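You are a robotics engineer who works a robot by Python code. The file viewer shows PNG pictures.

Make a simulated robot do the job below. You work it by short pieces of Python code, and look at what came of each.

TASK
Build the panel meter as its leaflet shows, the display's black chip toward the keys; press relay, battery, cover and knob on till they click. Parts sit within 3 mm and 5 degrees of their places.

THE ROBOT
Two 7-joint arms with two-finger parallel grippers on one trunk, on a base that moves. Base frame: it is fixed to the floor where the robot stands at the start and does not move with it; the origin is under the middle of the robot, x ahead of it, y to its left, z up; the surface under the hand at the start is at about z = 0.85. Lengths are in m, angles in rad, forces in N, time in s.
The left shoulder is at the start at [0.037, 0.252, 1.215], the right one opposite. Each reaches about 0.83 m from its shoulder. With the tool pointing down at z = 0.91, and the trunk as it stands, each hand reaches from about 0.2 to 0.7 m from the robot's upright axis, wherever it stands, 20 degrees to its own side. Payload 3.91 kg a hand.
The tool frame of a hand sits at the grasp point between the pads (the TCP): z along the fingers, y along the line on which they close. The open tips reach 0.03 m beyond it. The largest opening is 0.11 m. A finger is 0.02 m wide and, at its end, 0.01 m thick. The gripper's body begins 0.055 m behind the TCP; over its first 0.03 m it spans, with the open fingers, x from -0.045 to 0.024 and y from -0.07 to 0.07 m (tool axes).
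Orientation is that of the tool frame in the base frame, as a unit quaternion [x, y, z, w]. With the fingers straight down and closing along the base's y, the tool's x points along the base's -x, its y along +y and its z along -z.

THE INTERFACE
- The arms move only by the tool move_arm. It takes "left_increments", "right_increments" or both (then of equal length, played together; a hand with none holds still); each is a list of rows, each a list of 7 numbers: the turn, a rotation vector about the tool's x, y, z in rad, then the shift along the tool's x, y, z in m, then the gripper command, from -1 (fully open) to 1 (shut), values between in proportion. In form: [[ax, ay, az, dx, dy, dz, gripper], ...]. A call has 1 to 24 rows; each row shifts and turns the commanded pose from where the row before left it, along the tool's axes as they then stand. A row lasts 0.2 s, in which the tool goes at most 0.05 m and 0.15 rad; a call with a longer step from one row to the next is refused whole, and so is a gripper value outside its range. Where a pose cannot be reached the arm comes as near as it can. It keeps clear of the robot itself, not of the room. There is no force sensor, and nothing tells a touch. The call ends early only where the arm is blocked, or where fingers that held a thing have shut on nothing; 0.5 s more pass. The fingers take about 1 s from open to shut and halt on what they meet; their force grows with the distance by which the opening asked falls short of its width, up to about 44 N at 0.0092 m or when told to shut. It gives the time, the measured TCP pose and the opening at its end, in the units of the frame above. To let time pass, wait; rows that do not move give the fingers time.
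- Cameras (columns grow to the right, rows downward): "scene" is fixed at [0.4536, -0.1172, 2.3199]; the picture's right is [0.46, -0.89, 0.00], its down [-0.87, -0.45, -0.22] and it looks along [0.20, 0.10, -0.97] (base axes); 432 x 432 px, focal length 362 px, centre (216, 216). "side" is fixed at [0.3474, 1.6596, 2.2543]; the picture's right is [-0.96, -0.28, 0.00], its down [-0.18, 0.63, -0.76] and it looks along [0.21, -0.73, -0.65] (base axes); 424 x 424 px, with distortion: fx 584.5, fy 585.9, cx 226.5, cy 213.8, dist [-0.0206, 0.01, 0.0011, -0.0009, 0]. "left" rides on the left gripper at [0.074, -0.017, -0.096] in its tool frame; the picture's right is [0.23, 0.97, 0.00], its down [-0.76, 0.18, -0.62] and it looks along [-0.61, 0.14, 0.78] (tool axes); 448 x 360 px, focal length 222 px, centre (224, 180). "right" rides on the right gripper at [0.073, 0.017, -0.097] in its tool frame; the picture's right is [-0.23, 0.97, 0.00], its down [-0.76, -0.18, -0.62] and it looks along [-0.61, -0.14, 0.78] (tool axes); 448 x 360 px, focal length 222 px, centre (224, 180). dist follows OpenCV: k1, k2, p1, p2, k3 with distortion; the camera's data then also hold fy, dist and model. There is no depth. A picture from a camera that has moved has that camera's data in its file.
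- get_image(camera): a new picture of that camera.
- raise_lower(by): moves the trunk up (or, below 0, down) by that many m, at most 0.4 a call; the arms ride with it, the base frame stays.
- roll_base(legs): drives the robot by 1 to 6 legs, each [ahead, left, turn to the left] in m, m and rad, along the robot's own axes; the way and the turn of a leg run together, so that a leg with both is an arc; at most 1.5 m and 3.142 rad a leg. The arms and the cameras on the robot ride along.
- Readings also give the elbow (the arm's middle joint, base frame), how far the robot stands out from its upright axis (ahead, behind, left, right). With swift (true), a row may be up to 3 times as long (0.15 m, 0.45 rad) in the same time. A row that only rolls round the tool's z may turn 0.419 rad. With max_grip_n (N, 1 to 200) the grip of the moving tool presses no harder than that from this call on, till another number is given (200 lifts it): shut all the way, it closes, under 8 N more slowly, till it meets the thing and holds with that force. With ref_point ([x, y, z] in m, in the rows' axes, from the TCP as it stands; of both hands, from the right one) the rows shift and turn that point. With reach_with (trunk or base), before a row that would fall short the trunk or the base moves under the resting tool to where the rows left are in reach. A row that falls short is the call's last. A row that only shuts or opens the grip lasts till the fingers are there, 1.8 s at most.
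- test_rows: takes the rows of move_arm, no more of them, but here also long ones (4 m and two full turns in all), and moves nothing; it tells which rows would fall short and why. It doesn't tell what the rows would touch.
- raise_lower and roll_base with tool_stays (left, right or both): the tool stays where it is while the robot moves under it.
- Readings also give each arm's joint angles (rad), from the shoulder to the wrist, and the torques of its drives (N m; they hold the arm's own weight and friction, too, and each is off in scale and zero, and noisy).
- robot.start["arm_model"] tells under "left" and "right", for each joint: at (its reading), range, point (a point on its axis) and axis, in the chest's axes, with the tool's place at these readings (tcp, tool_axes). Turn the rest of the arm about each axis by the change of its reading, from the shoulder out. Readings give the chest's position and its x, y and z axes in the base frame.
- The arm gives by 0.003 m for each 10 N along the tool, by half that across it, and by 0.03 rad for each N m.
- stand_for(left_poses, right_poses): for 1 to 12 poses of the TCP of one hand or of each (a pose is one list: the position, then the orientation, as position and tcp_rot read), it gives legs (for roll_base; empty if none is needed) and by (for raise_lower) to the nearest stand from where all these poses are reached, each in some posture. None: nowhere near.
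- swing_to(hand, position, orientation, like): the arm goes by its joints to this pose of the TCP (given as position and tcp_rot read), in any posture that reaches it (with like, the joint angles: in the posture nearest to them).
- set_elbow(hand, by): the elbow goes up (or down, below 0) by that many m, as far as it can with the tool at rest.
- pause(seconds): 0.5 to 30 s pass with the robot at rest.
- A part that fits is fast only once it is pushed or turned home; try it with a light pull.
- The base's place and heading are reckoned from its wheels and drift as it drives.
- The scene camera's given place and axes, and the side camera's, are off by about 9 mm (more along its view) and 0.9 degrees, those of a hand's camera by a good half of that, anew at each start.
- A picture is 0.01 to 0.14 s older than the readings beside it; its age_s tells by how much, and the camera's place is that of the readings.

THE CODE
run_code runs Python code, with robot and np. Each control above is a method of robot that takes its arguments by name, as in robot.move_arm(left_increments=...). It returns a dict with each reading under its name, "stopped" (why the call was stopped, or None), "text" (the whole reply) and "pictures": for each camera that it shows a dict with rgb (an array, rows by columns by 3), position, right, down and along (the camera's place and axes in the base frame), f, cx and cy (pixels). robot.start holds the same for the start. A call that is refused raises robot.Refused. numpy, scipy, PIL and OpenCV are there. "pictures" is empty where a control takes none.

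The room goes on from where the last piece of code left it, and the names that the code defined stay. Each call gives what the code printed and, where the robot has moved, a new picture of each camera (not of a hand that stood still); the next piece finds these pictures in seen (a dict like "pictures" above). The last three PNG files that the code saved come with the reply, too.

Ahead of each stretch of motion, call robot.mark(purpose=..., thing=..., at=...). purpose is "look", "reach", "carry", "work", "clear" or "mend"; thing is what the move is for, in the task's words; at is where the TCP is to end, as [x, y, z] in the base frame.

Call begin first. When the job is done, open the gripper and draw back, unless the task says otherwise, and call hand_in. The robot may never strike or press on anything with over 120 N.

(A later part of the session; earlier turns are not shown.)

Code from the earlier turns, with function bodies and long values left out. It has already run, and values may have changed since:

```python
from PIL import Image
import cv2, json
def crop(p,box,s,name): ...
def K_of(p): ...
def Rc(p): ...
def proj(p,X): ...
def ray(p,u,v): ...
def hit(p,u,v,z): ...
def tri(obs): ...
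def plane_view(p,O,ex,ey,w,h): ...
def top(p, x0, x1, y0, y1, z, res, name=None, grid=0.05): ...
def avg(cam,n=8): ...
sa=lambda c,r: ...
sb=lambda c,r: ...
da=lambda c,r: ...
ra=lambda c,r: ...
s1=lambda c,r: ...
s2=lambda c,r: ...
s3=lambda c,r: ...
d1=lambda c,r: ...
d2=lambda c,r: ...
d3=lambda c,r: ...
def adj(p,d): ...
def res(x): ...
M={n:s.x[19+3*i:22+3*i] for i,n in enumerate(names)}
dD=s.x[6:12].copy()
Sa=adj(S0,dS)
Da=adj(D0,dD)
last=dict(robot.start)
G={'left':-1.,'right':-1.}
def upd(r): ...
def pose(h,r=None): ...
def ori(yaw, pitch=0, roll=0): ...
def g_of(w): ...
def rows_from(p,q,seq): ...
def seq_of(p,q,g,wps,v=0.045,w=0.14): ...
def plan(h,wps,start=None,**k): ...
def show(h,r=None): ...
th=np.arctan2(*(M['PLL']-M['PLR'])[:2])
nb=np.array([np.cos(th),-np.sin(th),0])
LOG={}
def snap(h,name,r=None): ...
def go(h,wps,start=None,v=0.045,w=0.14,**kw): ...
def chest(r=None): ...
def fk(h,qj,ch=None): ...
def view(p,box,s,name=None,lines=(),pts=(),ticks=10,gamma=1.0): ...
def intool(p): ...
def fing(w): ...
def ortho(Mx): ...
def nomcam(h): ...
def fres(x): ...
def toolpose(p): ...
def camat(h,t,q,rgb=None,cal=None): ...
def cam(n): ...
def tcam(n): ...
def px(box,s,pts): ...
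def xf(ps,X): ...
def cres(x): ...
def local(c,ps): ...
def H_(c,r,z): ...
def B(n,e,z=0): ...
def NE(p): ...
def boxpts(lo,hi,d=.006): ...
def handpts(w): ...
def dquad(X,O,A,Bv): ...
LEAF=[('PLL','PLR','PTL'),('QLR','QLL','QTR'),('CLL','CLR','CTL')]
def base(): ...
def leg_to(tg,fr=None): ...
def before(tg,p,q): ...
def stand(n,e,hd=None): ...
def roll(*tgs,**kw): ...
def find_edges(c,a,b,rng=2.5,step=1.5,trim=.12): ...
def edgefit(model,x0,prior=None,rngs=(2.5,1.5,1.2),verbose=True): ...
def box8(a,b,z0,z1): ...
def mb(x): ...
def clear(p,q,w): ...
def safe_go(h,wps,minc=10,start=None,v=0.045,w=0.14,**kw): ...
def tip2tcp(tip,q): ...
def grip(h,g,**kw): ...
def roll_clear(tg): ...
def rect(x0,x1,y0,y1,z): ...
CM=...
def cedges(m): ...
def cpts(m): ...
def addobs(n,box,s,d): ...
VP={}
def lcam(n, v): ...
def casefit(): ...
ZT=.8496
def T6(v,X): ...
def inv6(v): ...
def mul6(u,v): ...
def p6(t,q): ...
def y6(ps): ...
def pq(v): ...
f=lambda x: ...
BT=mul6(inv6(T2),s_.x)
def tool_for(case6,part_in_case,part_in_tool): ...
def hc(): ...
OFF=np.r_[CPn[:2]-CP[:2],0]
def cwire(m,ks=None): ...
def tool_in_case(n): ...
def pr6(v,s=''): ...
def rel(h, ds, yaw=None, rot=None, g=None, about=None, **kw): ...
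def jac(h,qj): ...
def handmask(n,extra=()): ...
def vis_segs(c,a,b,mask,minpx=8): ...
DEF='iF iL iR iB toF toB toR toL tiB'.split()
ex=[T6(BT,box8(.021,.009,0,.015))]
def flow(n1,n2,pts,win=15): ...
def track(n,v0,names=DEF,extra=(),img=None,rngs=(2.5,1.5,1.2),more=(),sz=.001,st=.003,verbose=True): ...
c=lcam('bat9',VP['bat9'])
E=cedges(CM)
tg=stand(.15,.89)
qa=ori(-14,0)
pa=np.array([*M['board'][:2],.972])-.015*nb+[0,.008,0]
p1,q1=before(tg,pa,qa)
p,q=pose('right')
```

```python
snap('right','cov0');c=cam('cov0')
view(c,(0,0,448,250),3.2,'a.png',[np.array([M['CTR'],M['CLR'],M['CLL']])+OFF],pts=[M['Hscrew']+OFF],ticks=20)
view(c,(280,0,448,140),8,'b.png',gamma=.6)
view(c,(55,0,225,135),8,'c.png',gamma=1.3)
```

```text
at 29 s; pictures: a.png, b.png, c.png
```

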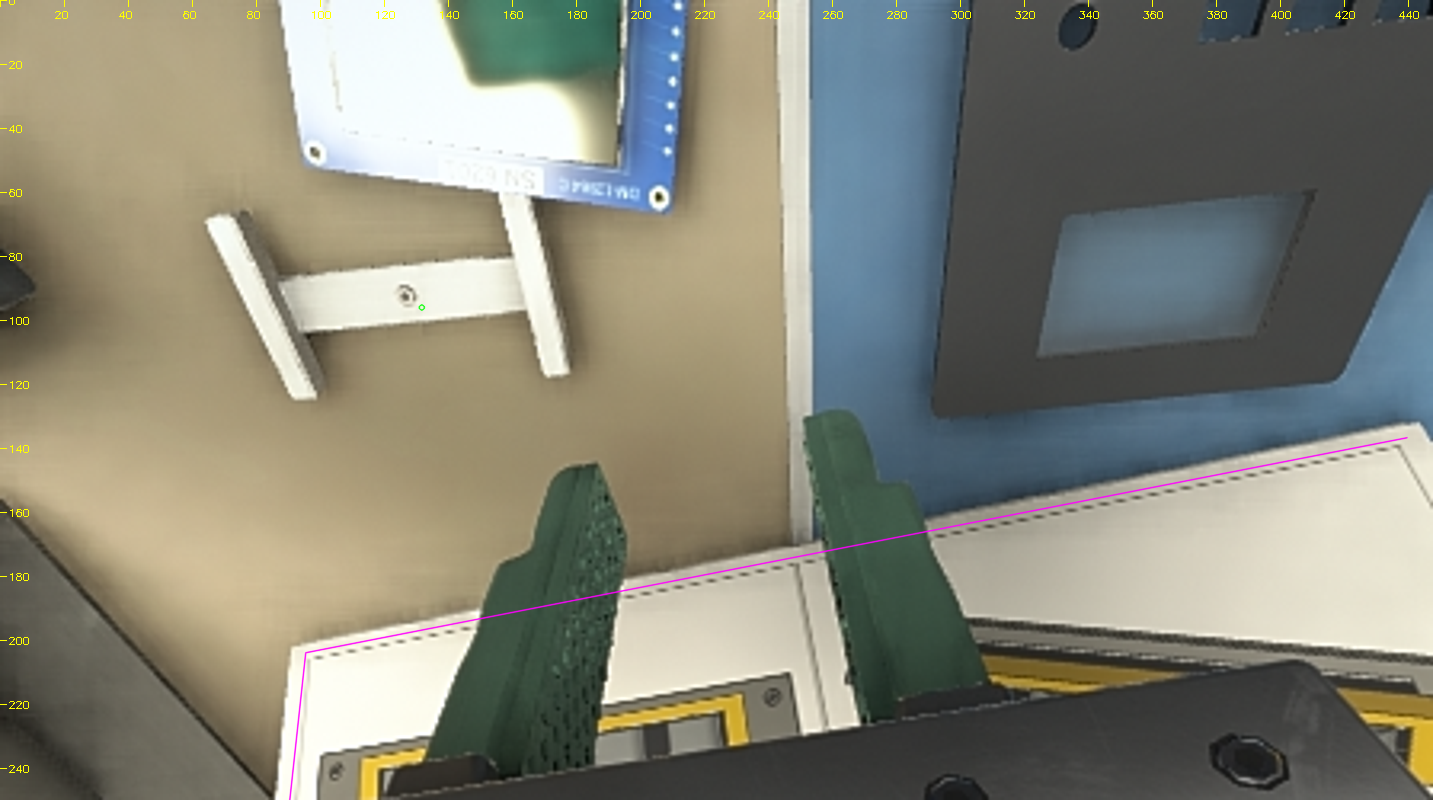

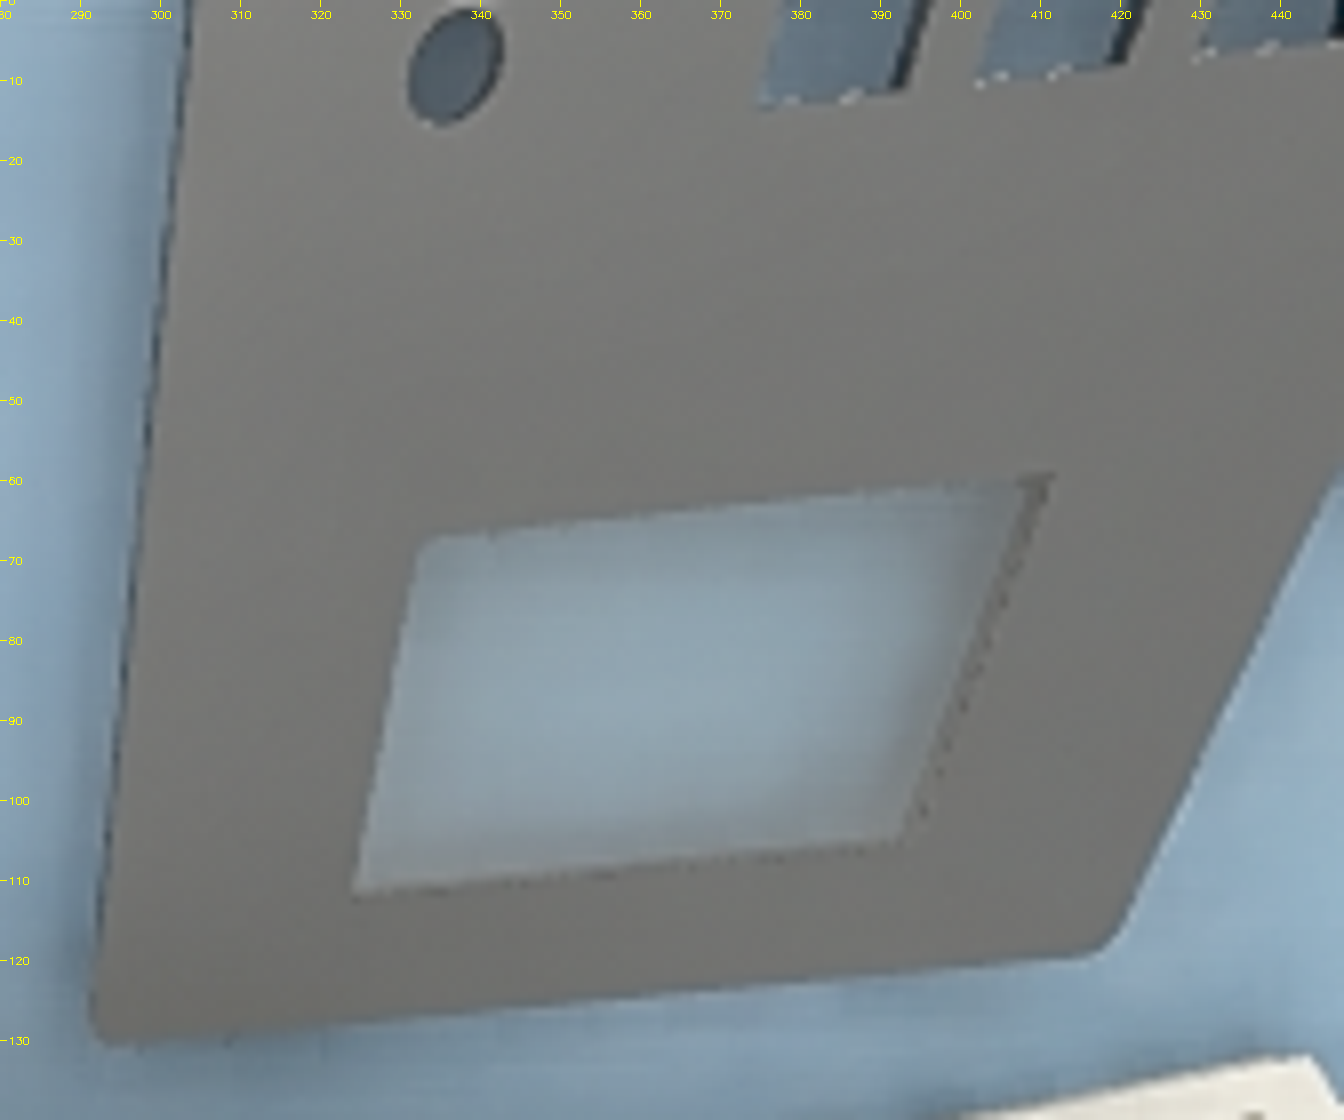

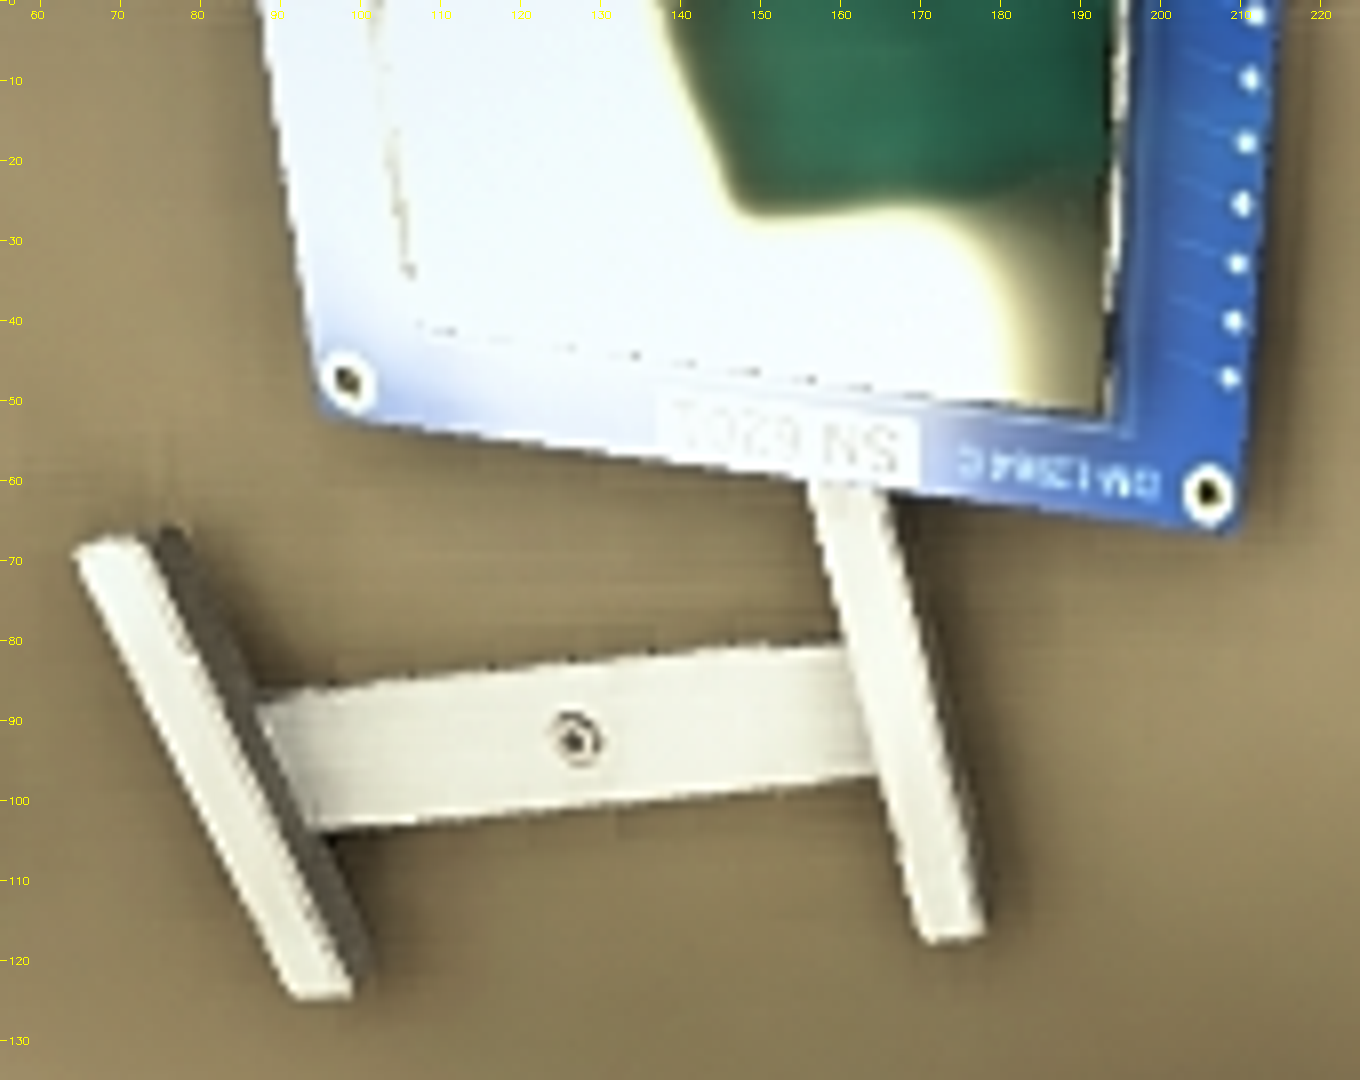

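```python
OFF=np.r_[hit(cam('cov0'),55+575/8,740/8,ZT+.003)[:2]-M['Hscrew'][:2],0];print(OFF)
assert roll_clear(tg)>25
roll(tg);show('right');snap('right','brd0');snap('left','l3')
c=cam('brd0');view(c,(0,0,448,250),3.2,'a.png',[np.array([M['CTL'],M['CLL'],M['CLL']+.3*(M['CLR']-M['CLL'])])+OFF],pts=[M['relay']+OFF],ticks=20)
u,v=proj(c,M['board']+OFF)[0].astype(int);print(u,v);view(c,(u-50,v-45,u+50,v+40),13,'b.png',gamma=.7)
```

```text
[-0.0078 -0.0019  0.    ]
roll clearance {'left': 401, 'right': 31}
None base [ 0.4791  0.7627 -0.4   ] [0.148  0.8884] err [-0.0024 -0.0007 -0.0042] out [0.533, 0.28, 0.635, 0.307] t 32.7
right [0.9543 0.631  0.9713] ypr [-13.8949  -0.0277   0.2274] w 0.0395 q [1.808, 0.002, -1.649, 1.274, -1.604, 1.473, -2.021] tau [19.32, -0.49, 7.59, 1.07, -0.15, -0.1, -0.31] elb [0.7368, 0.4124, 1.1913]
211 116
at 33 s; pictures: scene, right, left, side, a.png, b.png
```

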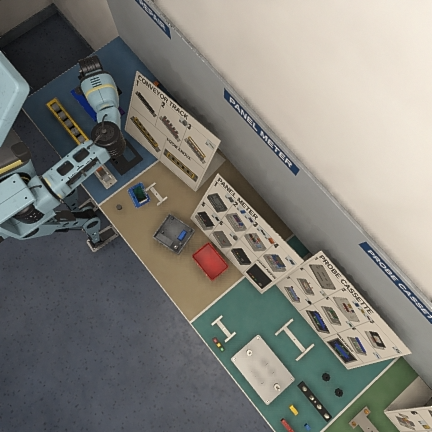

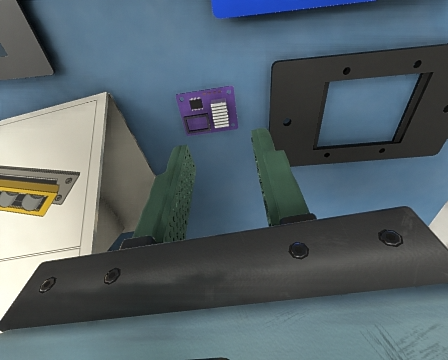

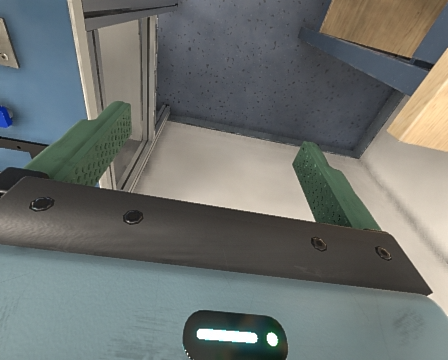

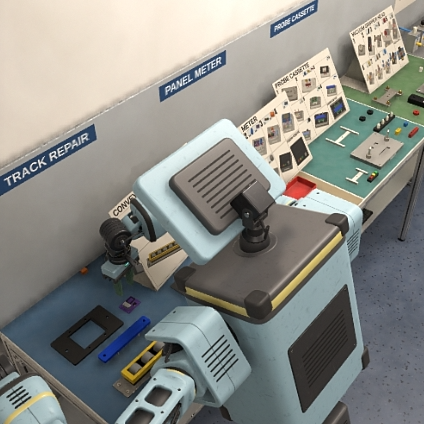

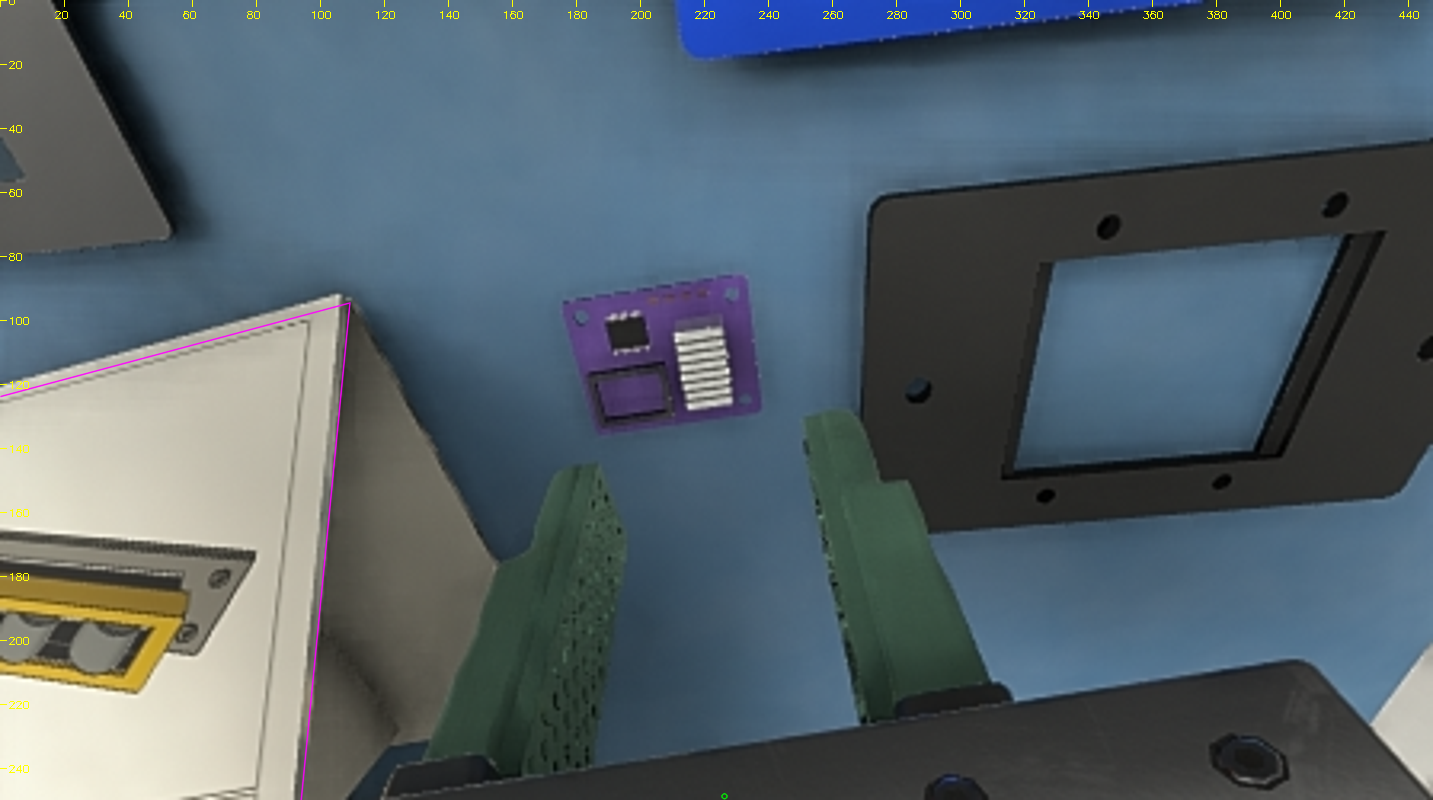

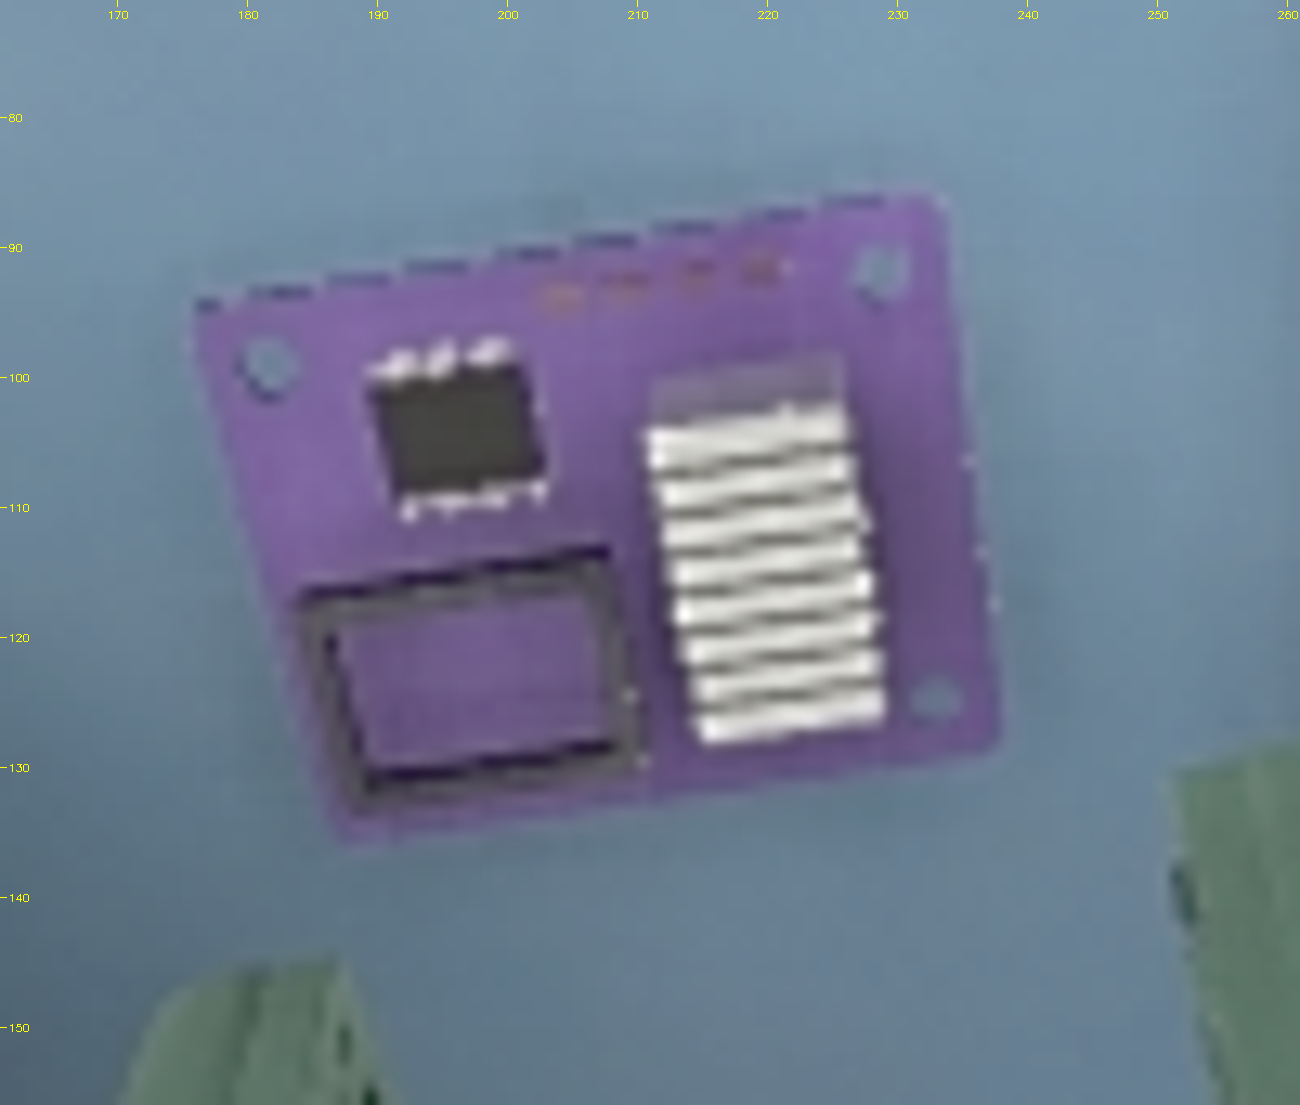

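```python
c=cam('brd0');o=lambda a:px((161,71),13,a)
hz=ZT+.0016
hs=[hit(c,*o(a),hz) for a in[(268,369),(882,273),(936,700)]]
cs=[hit(c,*o(a),hz) for a in[(186,308),(940,190),(1006,753),(334,853)]]
d=(hs[1]-hs[0])+(cs[1]-cs[0])+(cs[2]-cs[3]);yw=np.arctan2(-d[0],d[1]);d2=hs[2]-hs[1]+cs[2]-cs[1]+cs[3]-cs[0];print(np.degrees(yw),np.degrees(np.arctan2(d2[1],d2[0])))
BP=np.r_[((hs[0]+hs[2])/2)[:2],ZT,(yw+np.arctan2(d2[1],d2[0]))/2];print(BP)
cl=local(c,BP);L=lambda a,z:np.round(hit(cl,*o(a),z/1000)*1000,1).tolist()
print('holes',[L(a,1.6) for a in[(268,369),(882,273),(936,700)]]);print('corners',[L(a,1.6) for a in[(186,308),(940,190),(1006,753),(334,853)]])
print('sink base',[L(a,1.6) for a in[(649,379),(840,351)]])
for z in(10,12,14): print('sink top',[L(a,z) for a in[(642,428),(843,402),(888,721),(700,747)]])
print('sock base',[L(a,1.6) for a in[(294,588),(608,541),(366,772),(616,737)]])
for z in(4,5): print('sock top',[L(a,z) for a in[(292,606),(612,560),(650,772),(346,818),(320,628),(586,588),(618,753),(364,793)]])
print(cl['position'])
```

```text
-18.710259766399062 -19.083861206451946
[ 0.9571  0.6142  0.8496 -0.3298]
holes [[-16.6, -22.7, 1.6], [-16.6, 22.9, 1.6], [16.6, 22.7, 1.6]]
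corners [[-21.7, -27.4, 1.6], [-21.7, 27.7, 1.6], [21.9, 27.7, 1.6], [22.4, -27.7, 1.6]]
sink base [[-11.7, 4.8, 1.6], [-11.6, 19.1, 1.6]]
sink top [[-11.0, 4.5, 10.0], [-10.7, 19.0, 10.0], [13.9, 19.0, 10.0], [13.8, 4.4, 10.0]]
sink top [[-11.7, 4.7, 12.0], [-11.4, 19.1, 12.0], [13.0, 19.1, 12.0], [12.9, 4.6, 12.0]]
sink top [[-12.4, 5.0, 14.0], [-12.1, 19.2, 14.0], [12.1, 19.1, 14.0], [12.0, 4.8, 14.0]]
sock base [[-0.0, -25.1, 1.6], [-0.0, -0.5, 1.6], [15.8, -23.4, 1.6], [15.8, -2.9, 1.6]]
sock top [[0.4, -25.1, 4.0], [0.5, -0.2, 4.0], [18.1, -0.5, 4.0], [18.4, -25.4, 4.0], [2.5, -23.4, 4.0], [2.4, -2.6, 4.0], [16.1, -2.7, 4.0], [16.4, -23.4, 4.0]]
sock top [[0.1, -24.8, 5.0], [0.2, -0.1, 5.0], [17.6, -0.4, 5.0], [17.9, -25.1, 5.0], [2.1, -23.2, 5.0], [2.0, -2.4, 5.0], [15.7, -2.6, 5.0], [16.0, -23.2, 5.0]]
[-0.0808  0.026   0.2163]
at 33 s; pictures: none, as the robot has not moved
```

```python
qg=ori(np.degrees(BP[3]),0);pg=tip2tcp(xf(BP,[.0005,.0119,.0064]),qg)
robot.mark(purpose='reach',thing='circuit board',at=pg.tolist())
safe_go('right',[(pg+[0,0,.022],qg,g_of(.025),.03),(pg,qg,None,.011)],start=toolpose(LOG['brd0']),minc=10)
snap('right','brd1')
BW=[rect(-.022,.022,-.0277,.0277,.0016),rect(-.0117,.013,.0047,.0191,.012),rect(.0023,.016,-.0233,-.0026,.0045)];BH=np.array([[-.0167,-.0228,.0016],[-.0167,.0228,.0016],[.0167,.0228,.0016]])
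view(local(cam('brd1'),BP),(140,90,280,200),10,'a.png',BW,BH,gamma=.7)
```

```text
min clearance 25 | every row is in reach
right [0.9595 0.6245 0.888 ] ypr [-18.7553  -0.1317   0.0944] w 0.0246 q [1.674, -0.037, -1.728, 1.147, -1.688, 1.356, -2.0] tau [20.11, -1.38, 7.01, 1.84, -0.23, 0.02, -0.09] elb [0.733, 0.4291, 1.1441]
 err mm [-1.9617 -0.8168  2.    ] deg [0.1318 0.0942 0.1419] t 34.1
at 34 s; pictures: scene, right, side, a.png
```

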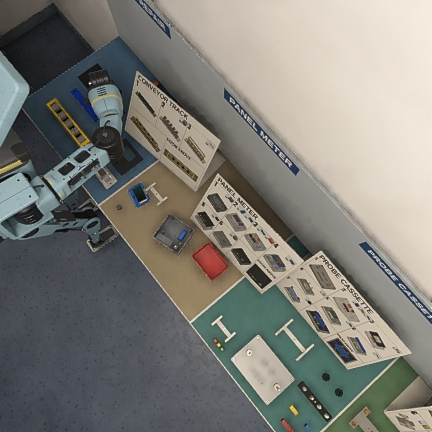

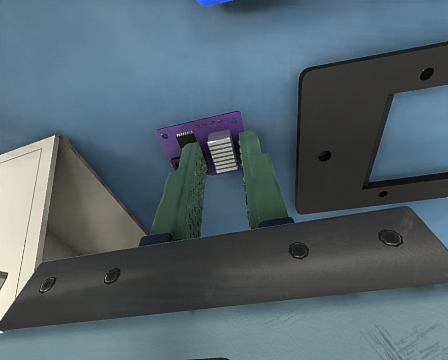

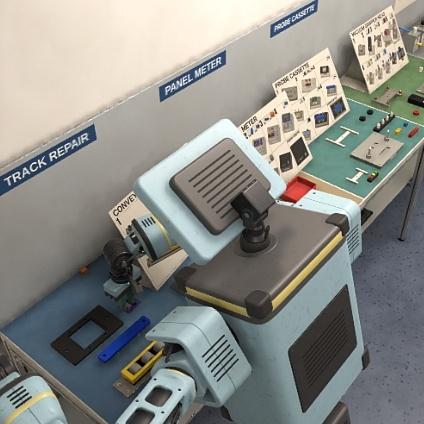

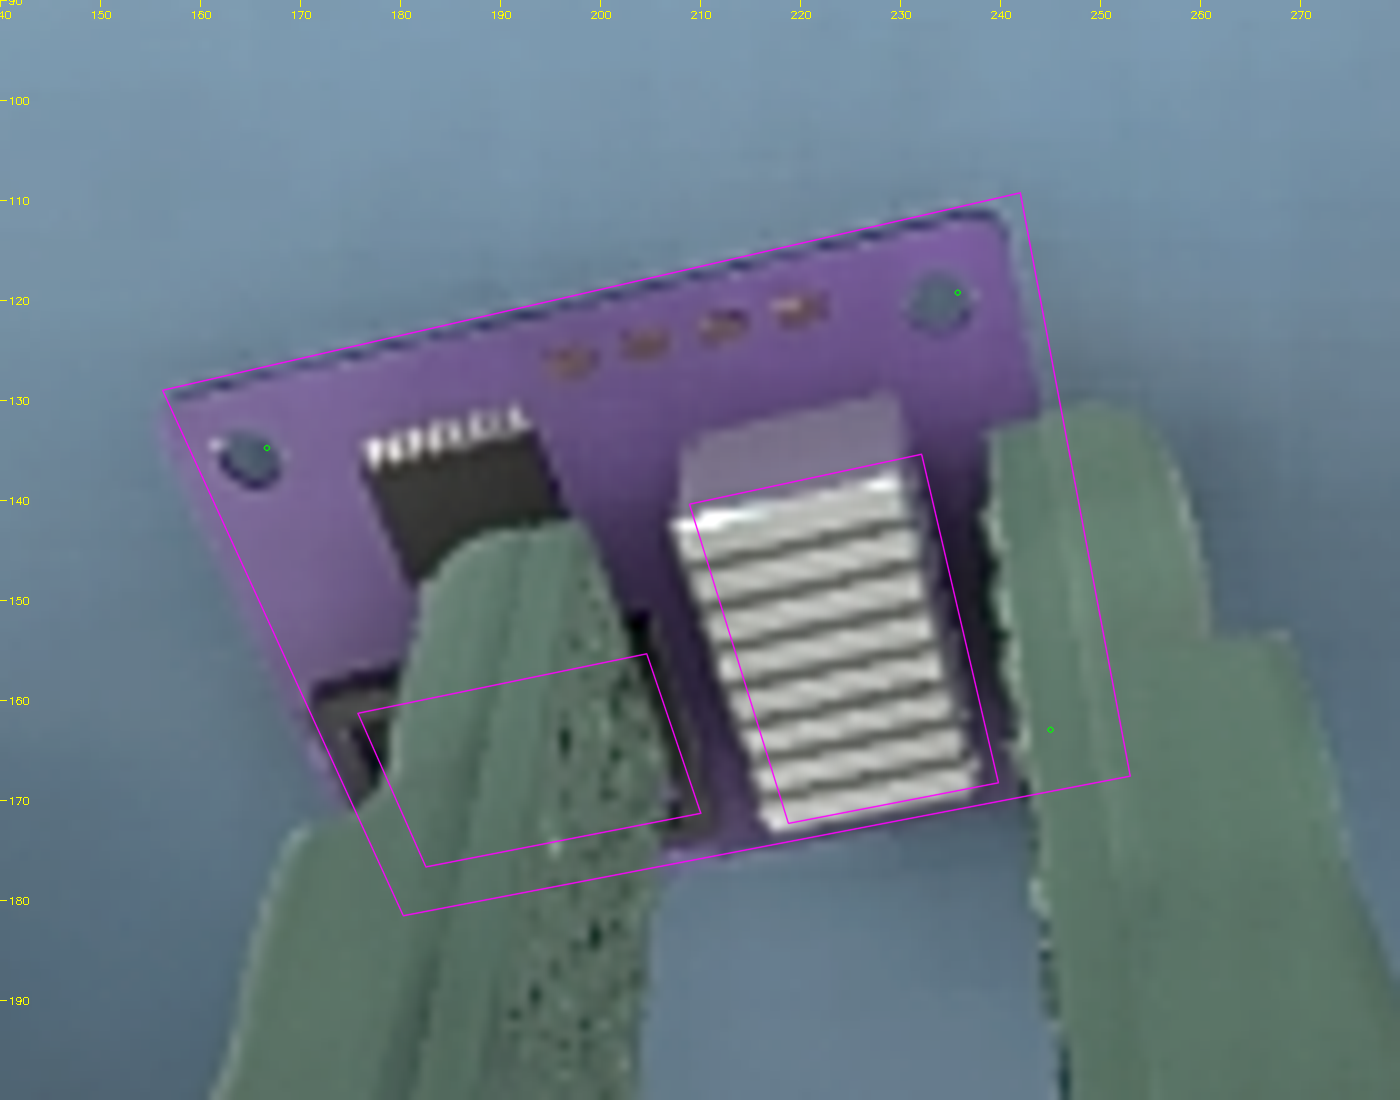

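```python
t,q=toolpose(LOG['brd1']);print(t,fk('right',LOG['brd1']['q'])[0],fk('right',LOG['brd0']['q'])[0],toolpose(LOG['brd0'])[0])
dz=float(np.clip((pg[2]-t[2])*1000,-1.4,0));print(dz)
p,q=pose('right')
upd(robot.move_arm(right_increments=rows_from(p,q,[(p+[0,0,dz/1000],q,G['right']),(p+[0,0,dz/1000],q,1)]),max_grip_n=25));G['right']=1;show('right')
snap('right','brd2');print(toolpose(LOG['brd2'])[0])
view(local(cam('brd2'),BP),(140,90,280,200),10,'a.png',gamma=.7)
D3=adj(avg('side'),dD)
u,v=proj(Da,M['relay'])[0].astype(int);u2,v2=proj(Sa,M['relay'])[0].astype(int)
Image.fromarray(np.hstack([view(Da,(u-10,v-10,u+10,v+10),35,gamma=.7,ticks=5),view(Sa,(u2-10,v2-10,u2+10,v2+10),35,gamma=.7,ticks=5)])).save('b.png')
```

```text
[0.9599 0.6241 0.8878] [0.9599 0.625  0.8861] [0.9541 0.6299 0.9718] [0.9547 0.6307 0.9713]
-1.4
right [0.9612 0.6233 0.8858] ypr [-18.7552  -0.0187   0.113 ] w 0.013 q [1.672, -0.037, -1.73, 1.145, -1.691, 1.353, -2.0] tau [19.6, -2.43, 6.82, 0.99, -0.2, -0.01, -0.31] elb [0.733, 0.4291, 1.1441]
[0.9616 0.6243 0.8861]
at 35 s; pictures: scene, right, side, a.png, b.png
```

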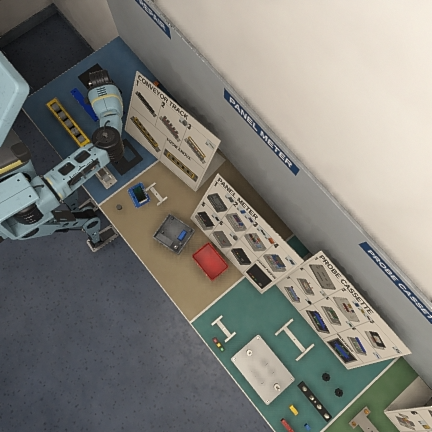

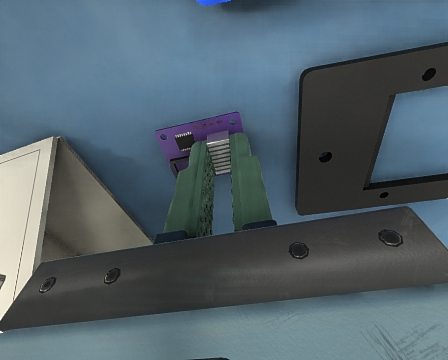

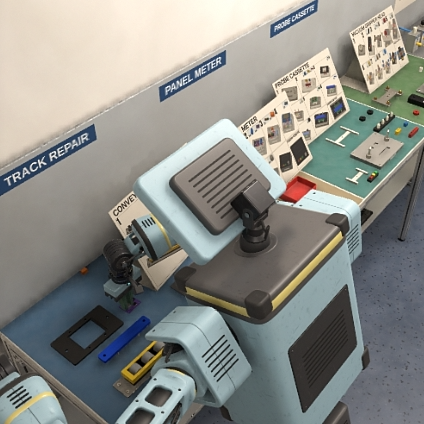

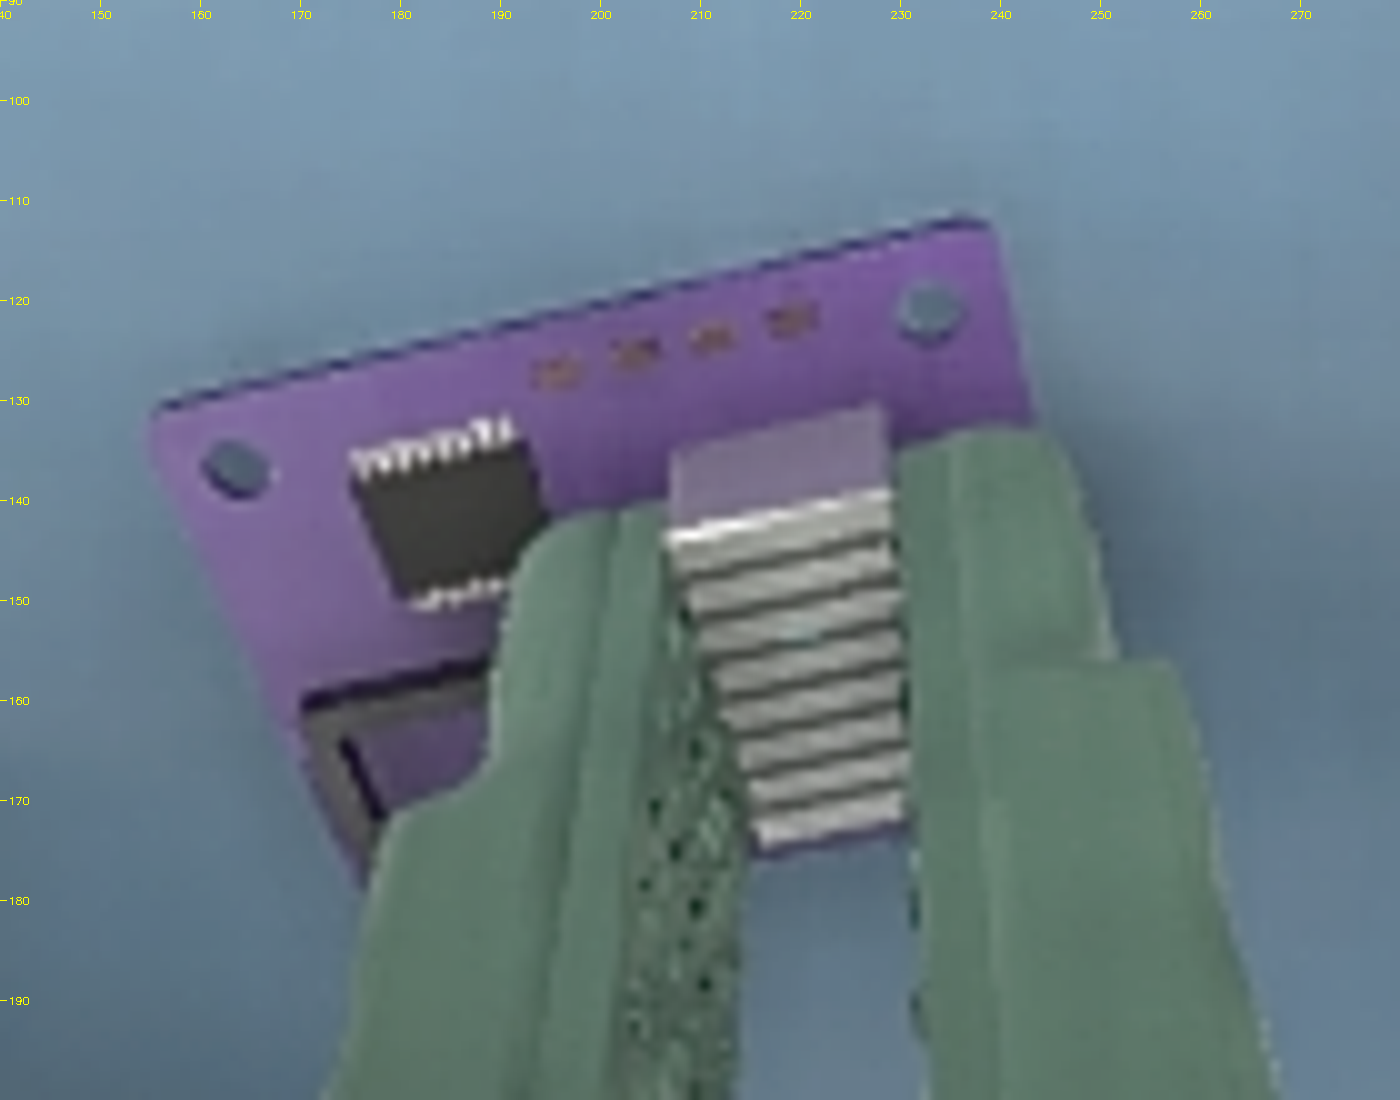

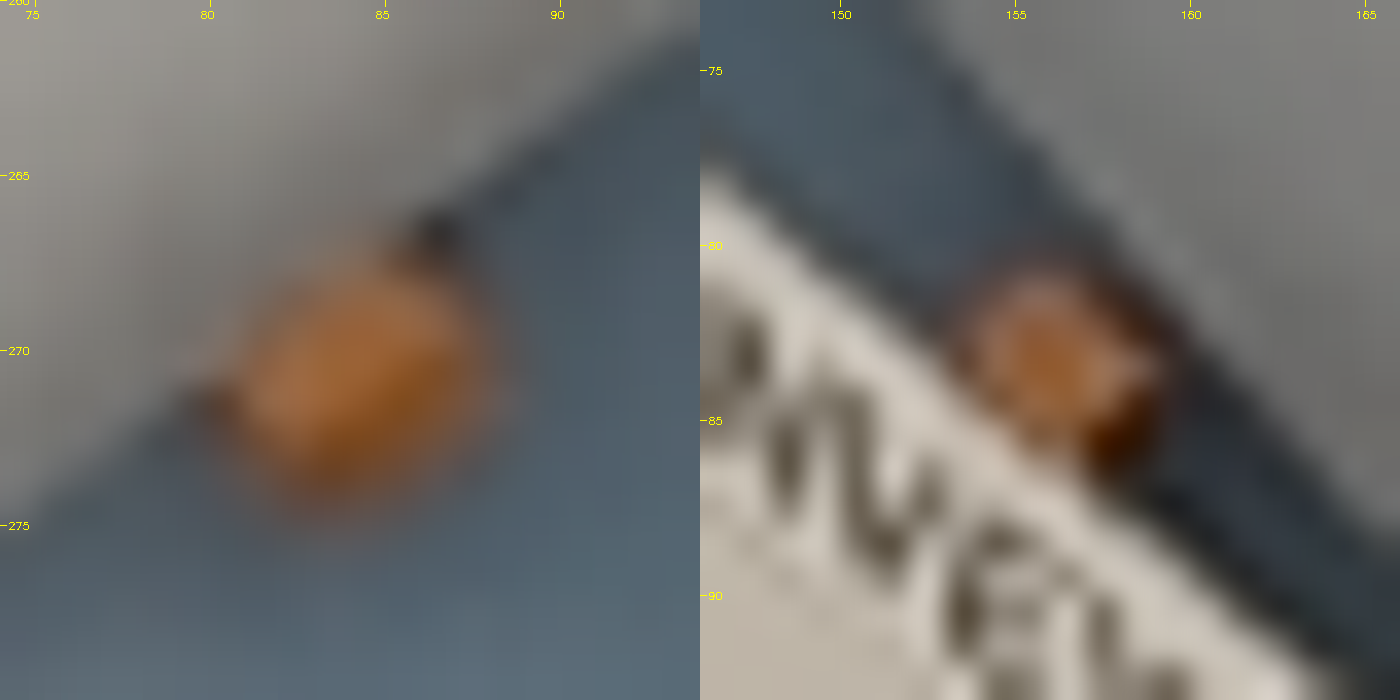

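```python
WALL=0.8886
def clear(p,q,w):
    o={}
    for k,X in handpts(w).items():
        if k=='env': continue
        Y=q.apply(X)+p-OFF;o[k]=round(1000*min(dquad(Y,*[M[a] for a in L]) for L in LEAF));o['w_'+k]=round(1000*(WALL-(Y@nb).max()))
    return o
def go2(wl,wr,minc=15,do=True,sl=None,sr=None,**kw):
    rows={}
    for h,wps,st in(('left',wl,sl),('right',wr,sr)):
        rows[h]=plan(h,wps,start=st);w0=last[h+'_gripper_width'];seq=seq_of(*(st or pose(h)),G[h],[w[:3] for w in wps],v=.015,w=.07)
        cs=[min(clear(a,b,max(0.004,(1-g)*.055) if i>len(seq)*.6 else max(w0,(1-g)*.055)).values()) for i,(a,b,g) in enumerate(seq)];print(h,len(rows[h]),'rows, clearance',min(cs))
        if min(cs)<minc: raise Exception('not moved '+str(cs))
    n=max(map(len,rows.values()))
    for h in rows: rows[h]+=[[0,0,0,0,0,0,rows[h][-1][6]]]*(n-len(rows[h]))
    t=robot.test_rows(left_increments=rows['left'],right_increments=rows['right'])['text'];print(t)
    if not do: return
    if 'every row' not in t: raise Exception('not moved')
    r=upd(robot.move_arm(left_increments=rows['left'],right_increments=rows['right'],**kw));print('stopped',r['stopped'],'t',r['t'])
    for h,wps in(('left',wl),('right',wr)): G[h]=rows[h][-1][6];show(h);print(' err',(pose(h)[0]-wps[-1][0])*1000)
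OFF=np.r_[hit(cam('brd0'),343/3.2,294/3.2,ZT+.002)[:2]-M['CLL'][:2],0];print(OFF,BP[:2]-M['board'][:2])
ya=-np.degrees(th)
for yw_,pit,ro in((ya,30,0),(ya,25,0),(ya-8,30,0),(ya,30,-6)):
    q=ori(yw_,pit,ro);print(yw_,pit,ro,clear(tip2tcp(M['relay']+OFF,q),q,.032))
p,q=pose('right')
wr=[(p+[0,0,.075],q,1,.03),(B(.56,.88,1.0),ori(-15),1),(B(.53,.68,1.0),ori(-8),1)]
ql=ori(ya-4,30)
wl=[(B(.60,1.13,1.06),ori(ya-4,20),g_of(.036)),(B(.775,.985,.985),ql)]
go2(wl,wr,do=False)
```

```text
[-0.0106 -0.0011  0.    ] [-0.0123 -0.003 ]
-22.676858390858726 30 0 {'fing': 138, 'w_fing': 10, 'rail': 97, 'w_rail': 41, 'box': 95, 'w_box': 30, 'wrist': 18, 'w_wrist': 55, 'cam': 49, 'w_cam': 121}
-22.676858390858726 25 0 {'fing': 141, 'w_fing': 10, 'rail': 100, 'w_rail': 33, 'box': 103, 'w_box': 20, 'wrist': 19, 'w_wrist': 41, 'cam': 47, 'w_cam': 115}
-30.676858390858726 30 0 {'fing': 137, 'w_fing': 7, 'rail': 91, 'w_rail': 31, 'box': 96, 'w_box': 25, 'wrist': 32, 'w_wrist': 48, 'cam': 69, 'w_cam': 115}
-22.676858390858726 30 -6 {'fing': 139, 'w_fing': 10, 'rail': 95, 'w_rail': 41, 'box': 101, 'w_box': 30, 'wrist': 43, 'w_wrist': 55, 'cam': 56, 'w_cam': 121}
left 15 rows, clearance 52
right 11 rows, clearance 23
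every row is in reach
at 35 s; pictures: scene, side
```

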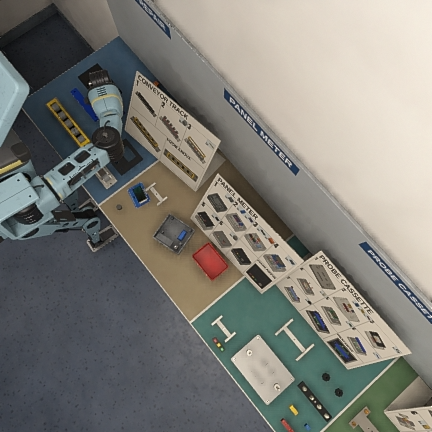

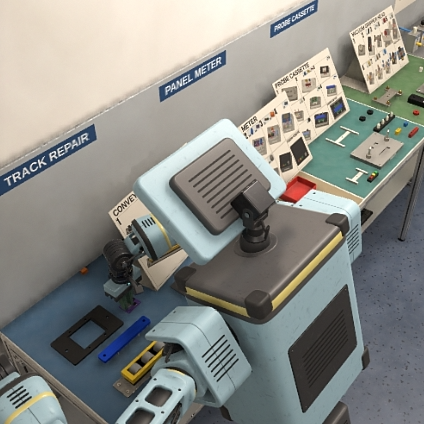

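```python
robot.mark(purpose='reach',thing='relay',at=wl[-1][0].tolist())
go2(wl,wr)
snap('left','rel0');snap('right','brd3');c=cam('rel0')
view(c,(0,0,448,250),3.2,'a.png',[np.array([M['CTL'],M['CLL']*.5+M['CTL']*.5])+OFF,np.array([B(WALL,.8,ZT),B(WALL,1.1,ZT)])+OFF],pts=[M['relay']+OFF],ticks=20)
u,v=proj(c,M['relay']+OFF)[0].astype(int);print(u,v);view(c,(u-30,v-25,u+30,v+25),20,'b.png',gamma=.7)
view(cam('brd3'),(0,0,448,250),3.2,'c.png',ticks=20,gamma=.8)
```

```text
left 15 rows, clearance 52
right 11 rows, clearance 23
every row is in reach
stopped None t 38.8
left [1.0968 0.6094 0.9837] ypr [-26.5827  29.9183   0.4075] w 0.0357 q [1.428, 0.333, -1.1, 1.45, 0.702, -1.475, 0.862] tau [18.34, 0.87, 8.8, 3.17, -0.47, 0.62, 0.07] elb [0.9212, 0.9401, 1.0899]
 err [ 1.9618 -0.6651 -1.3   ]
right [0.751  0.424  0.9998] ypr [-8.2611 -0.0165  0.2287] w 0.0129 q [1.88, 0.901, -1.67, 2.197, -1.618, 1.491, -2.096] tau [13.62, -0.72, 7.81, 0.93, -0.19, -0.18, -0.21] elb [0.5396, 0.202, 1.2138]
 err [-0.1905  0.9009 -0.2   ]
180 86
at 39 s; pictures: scene, right, left, side, a.png, b.png, c.png
```

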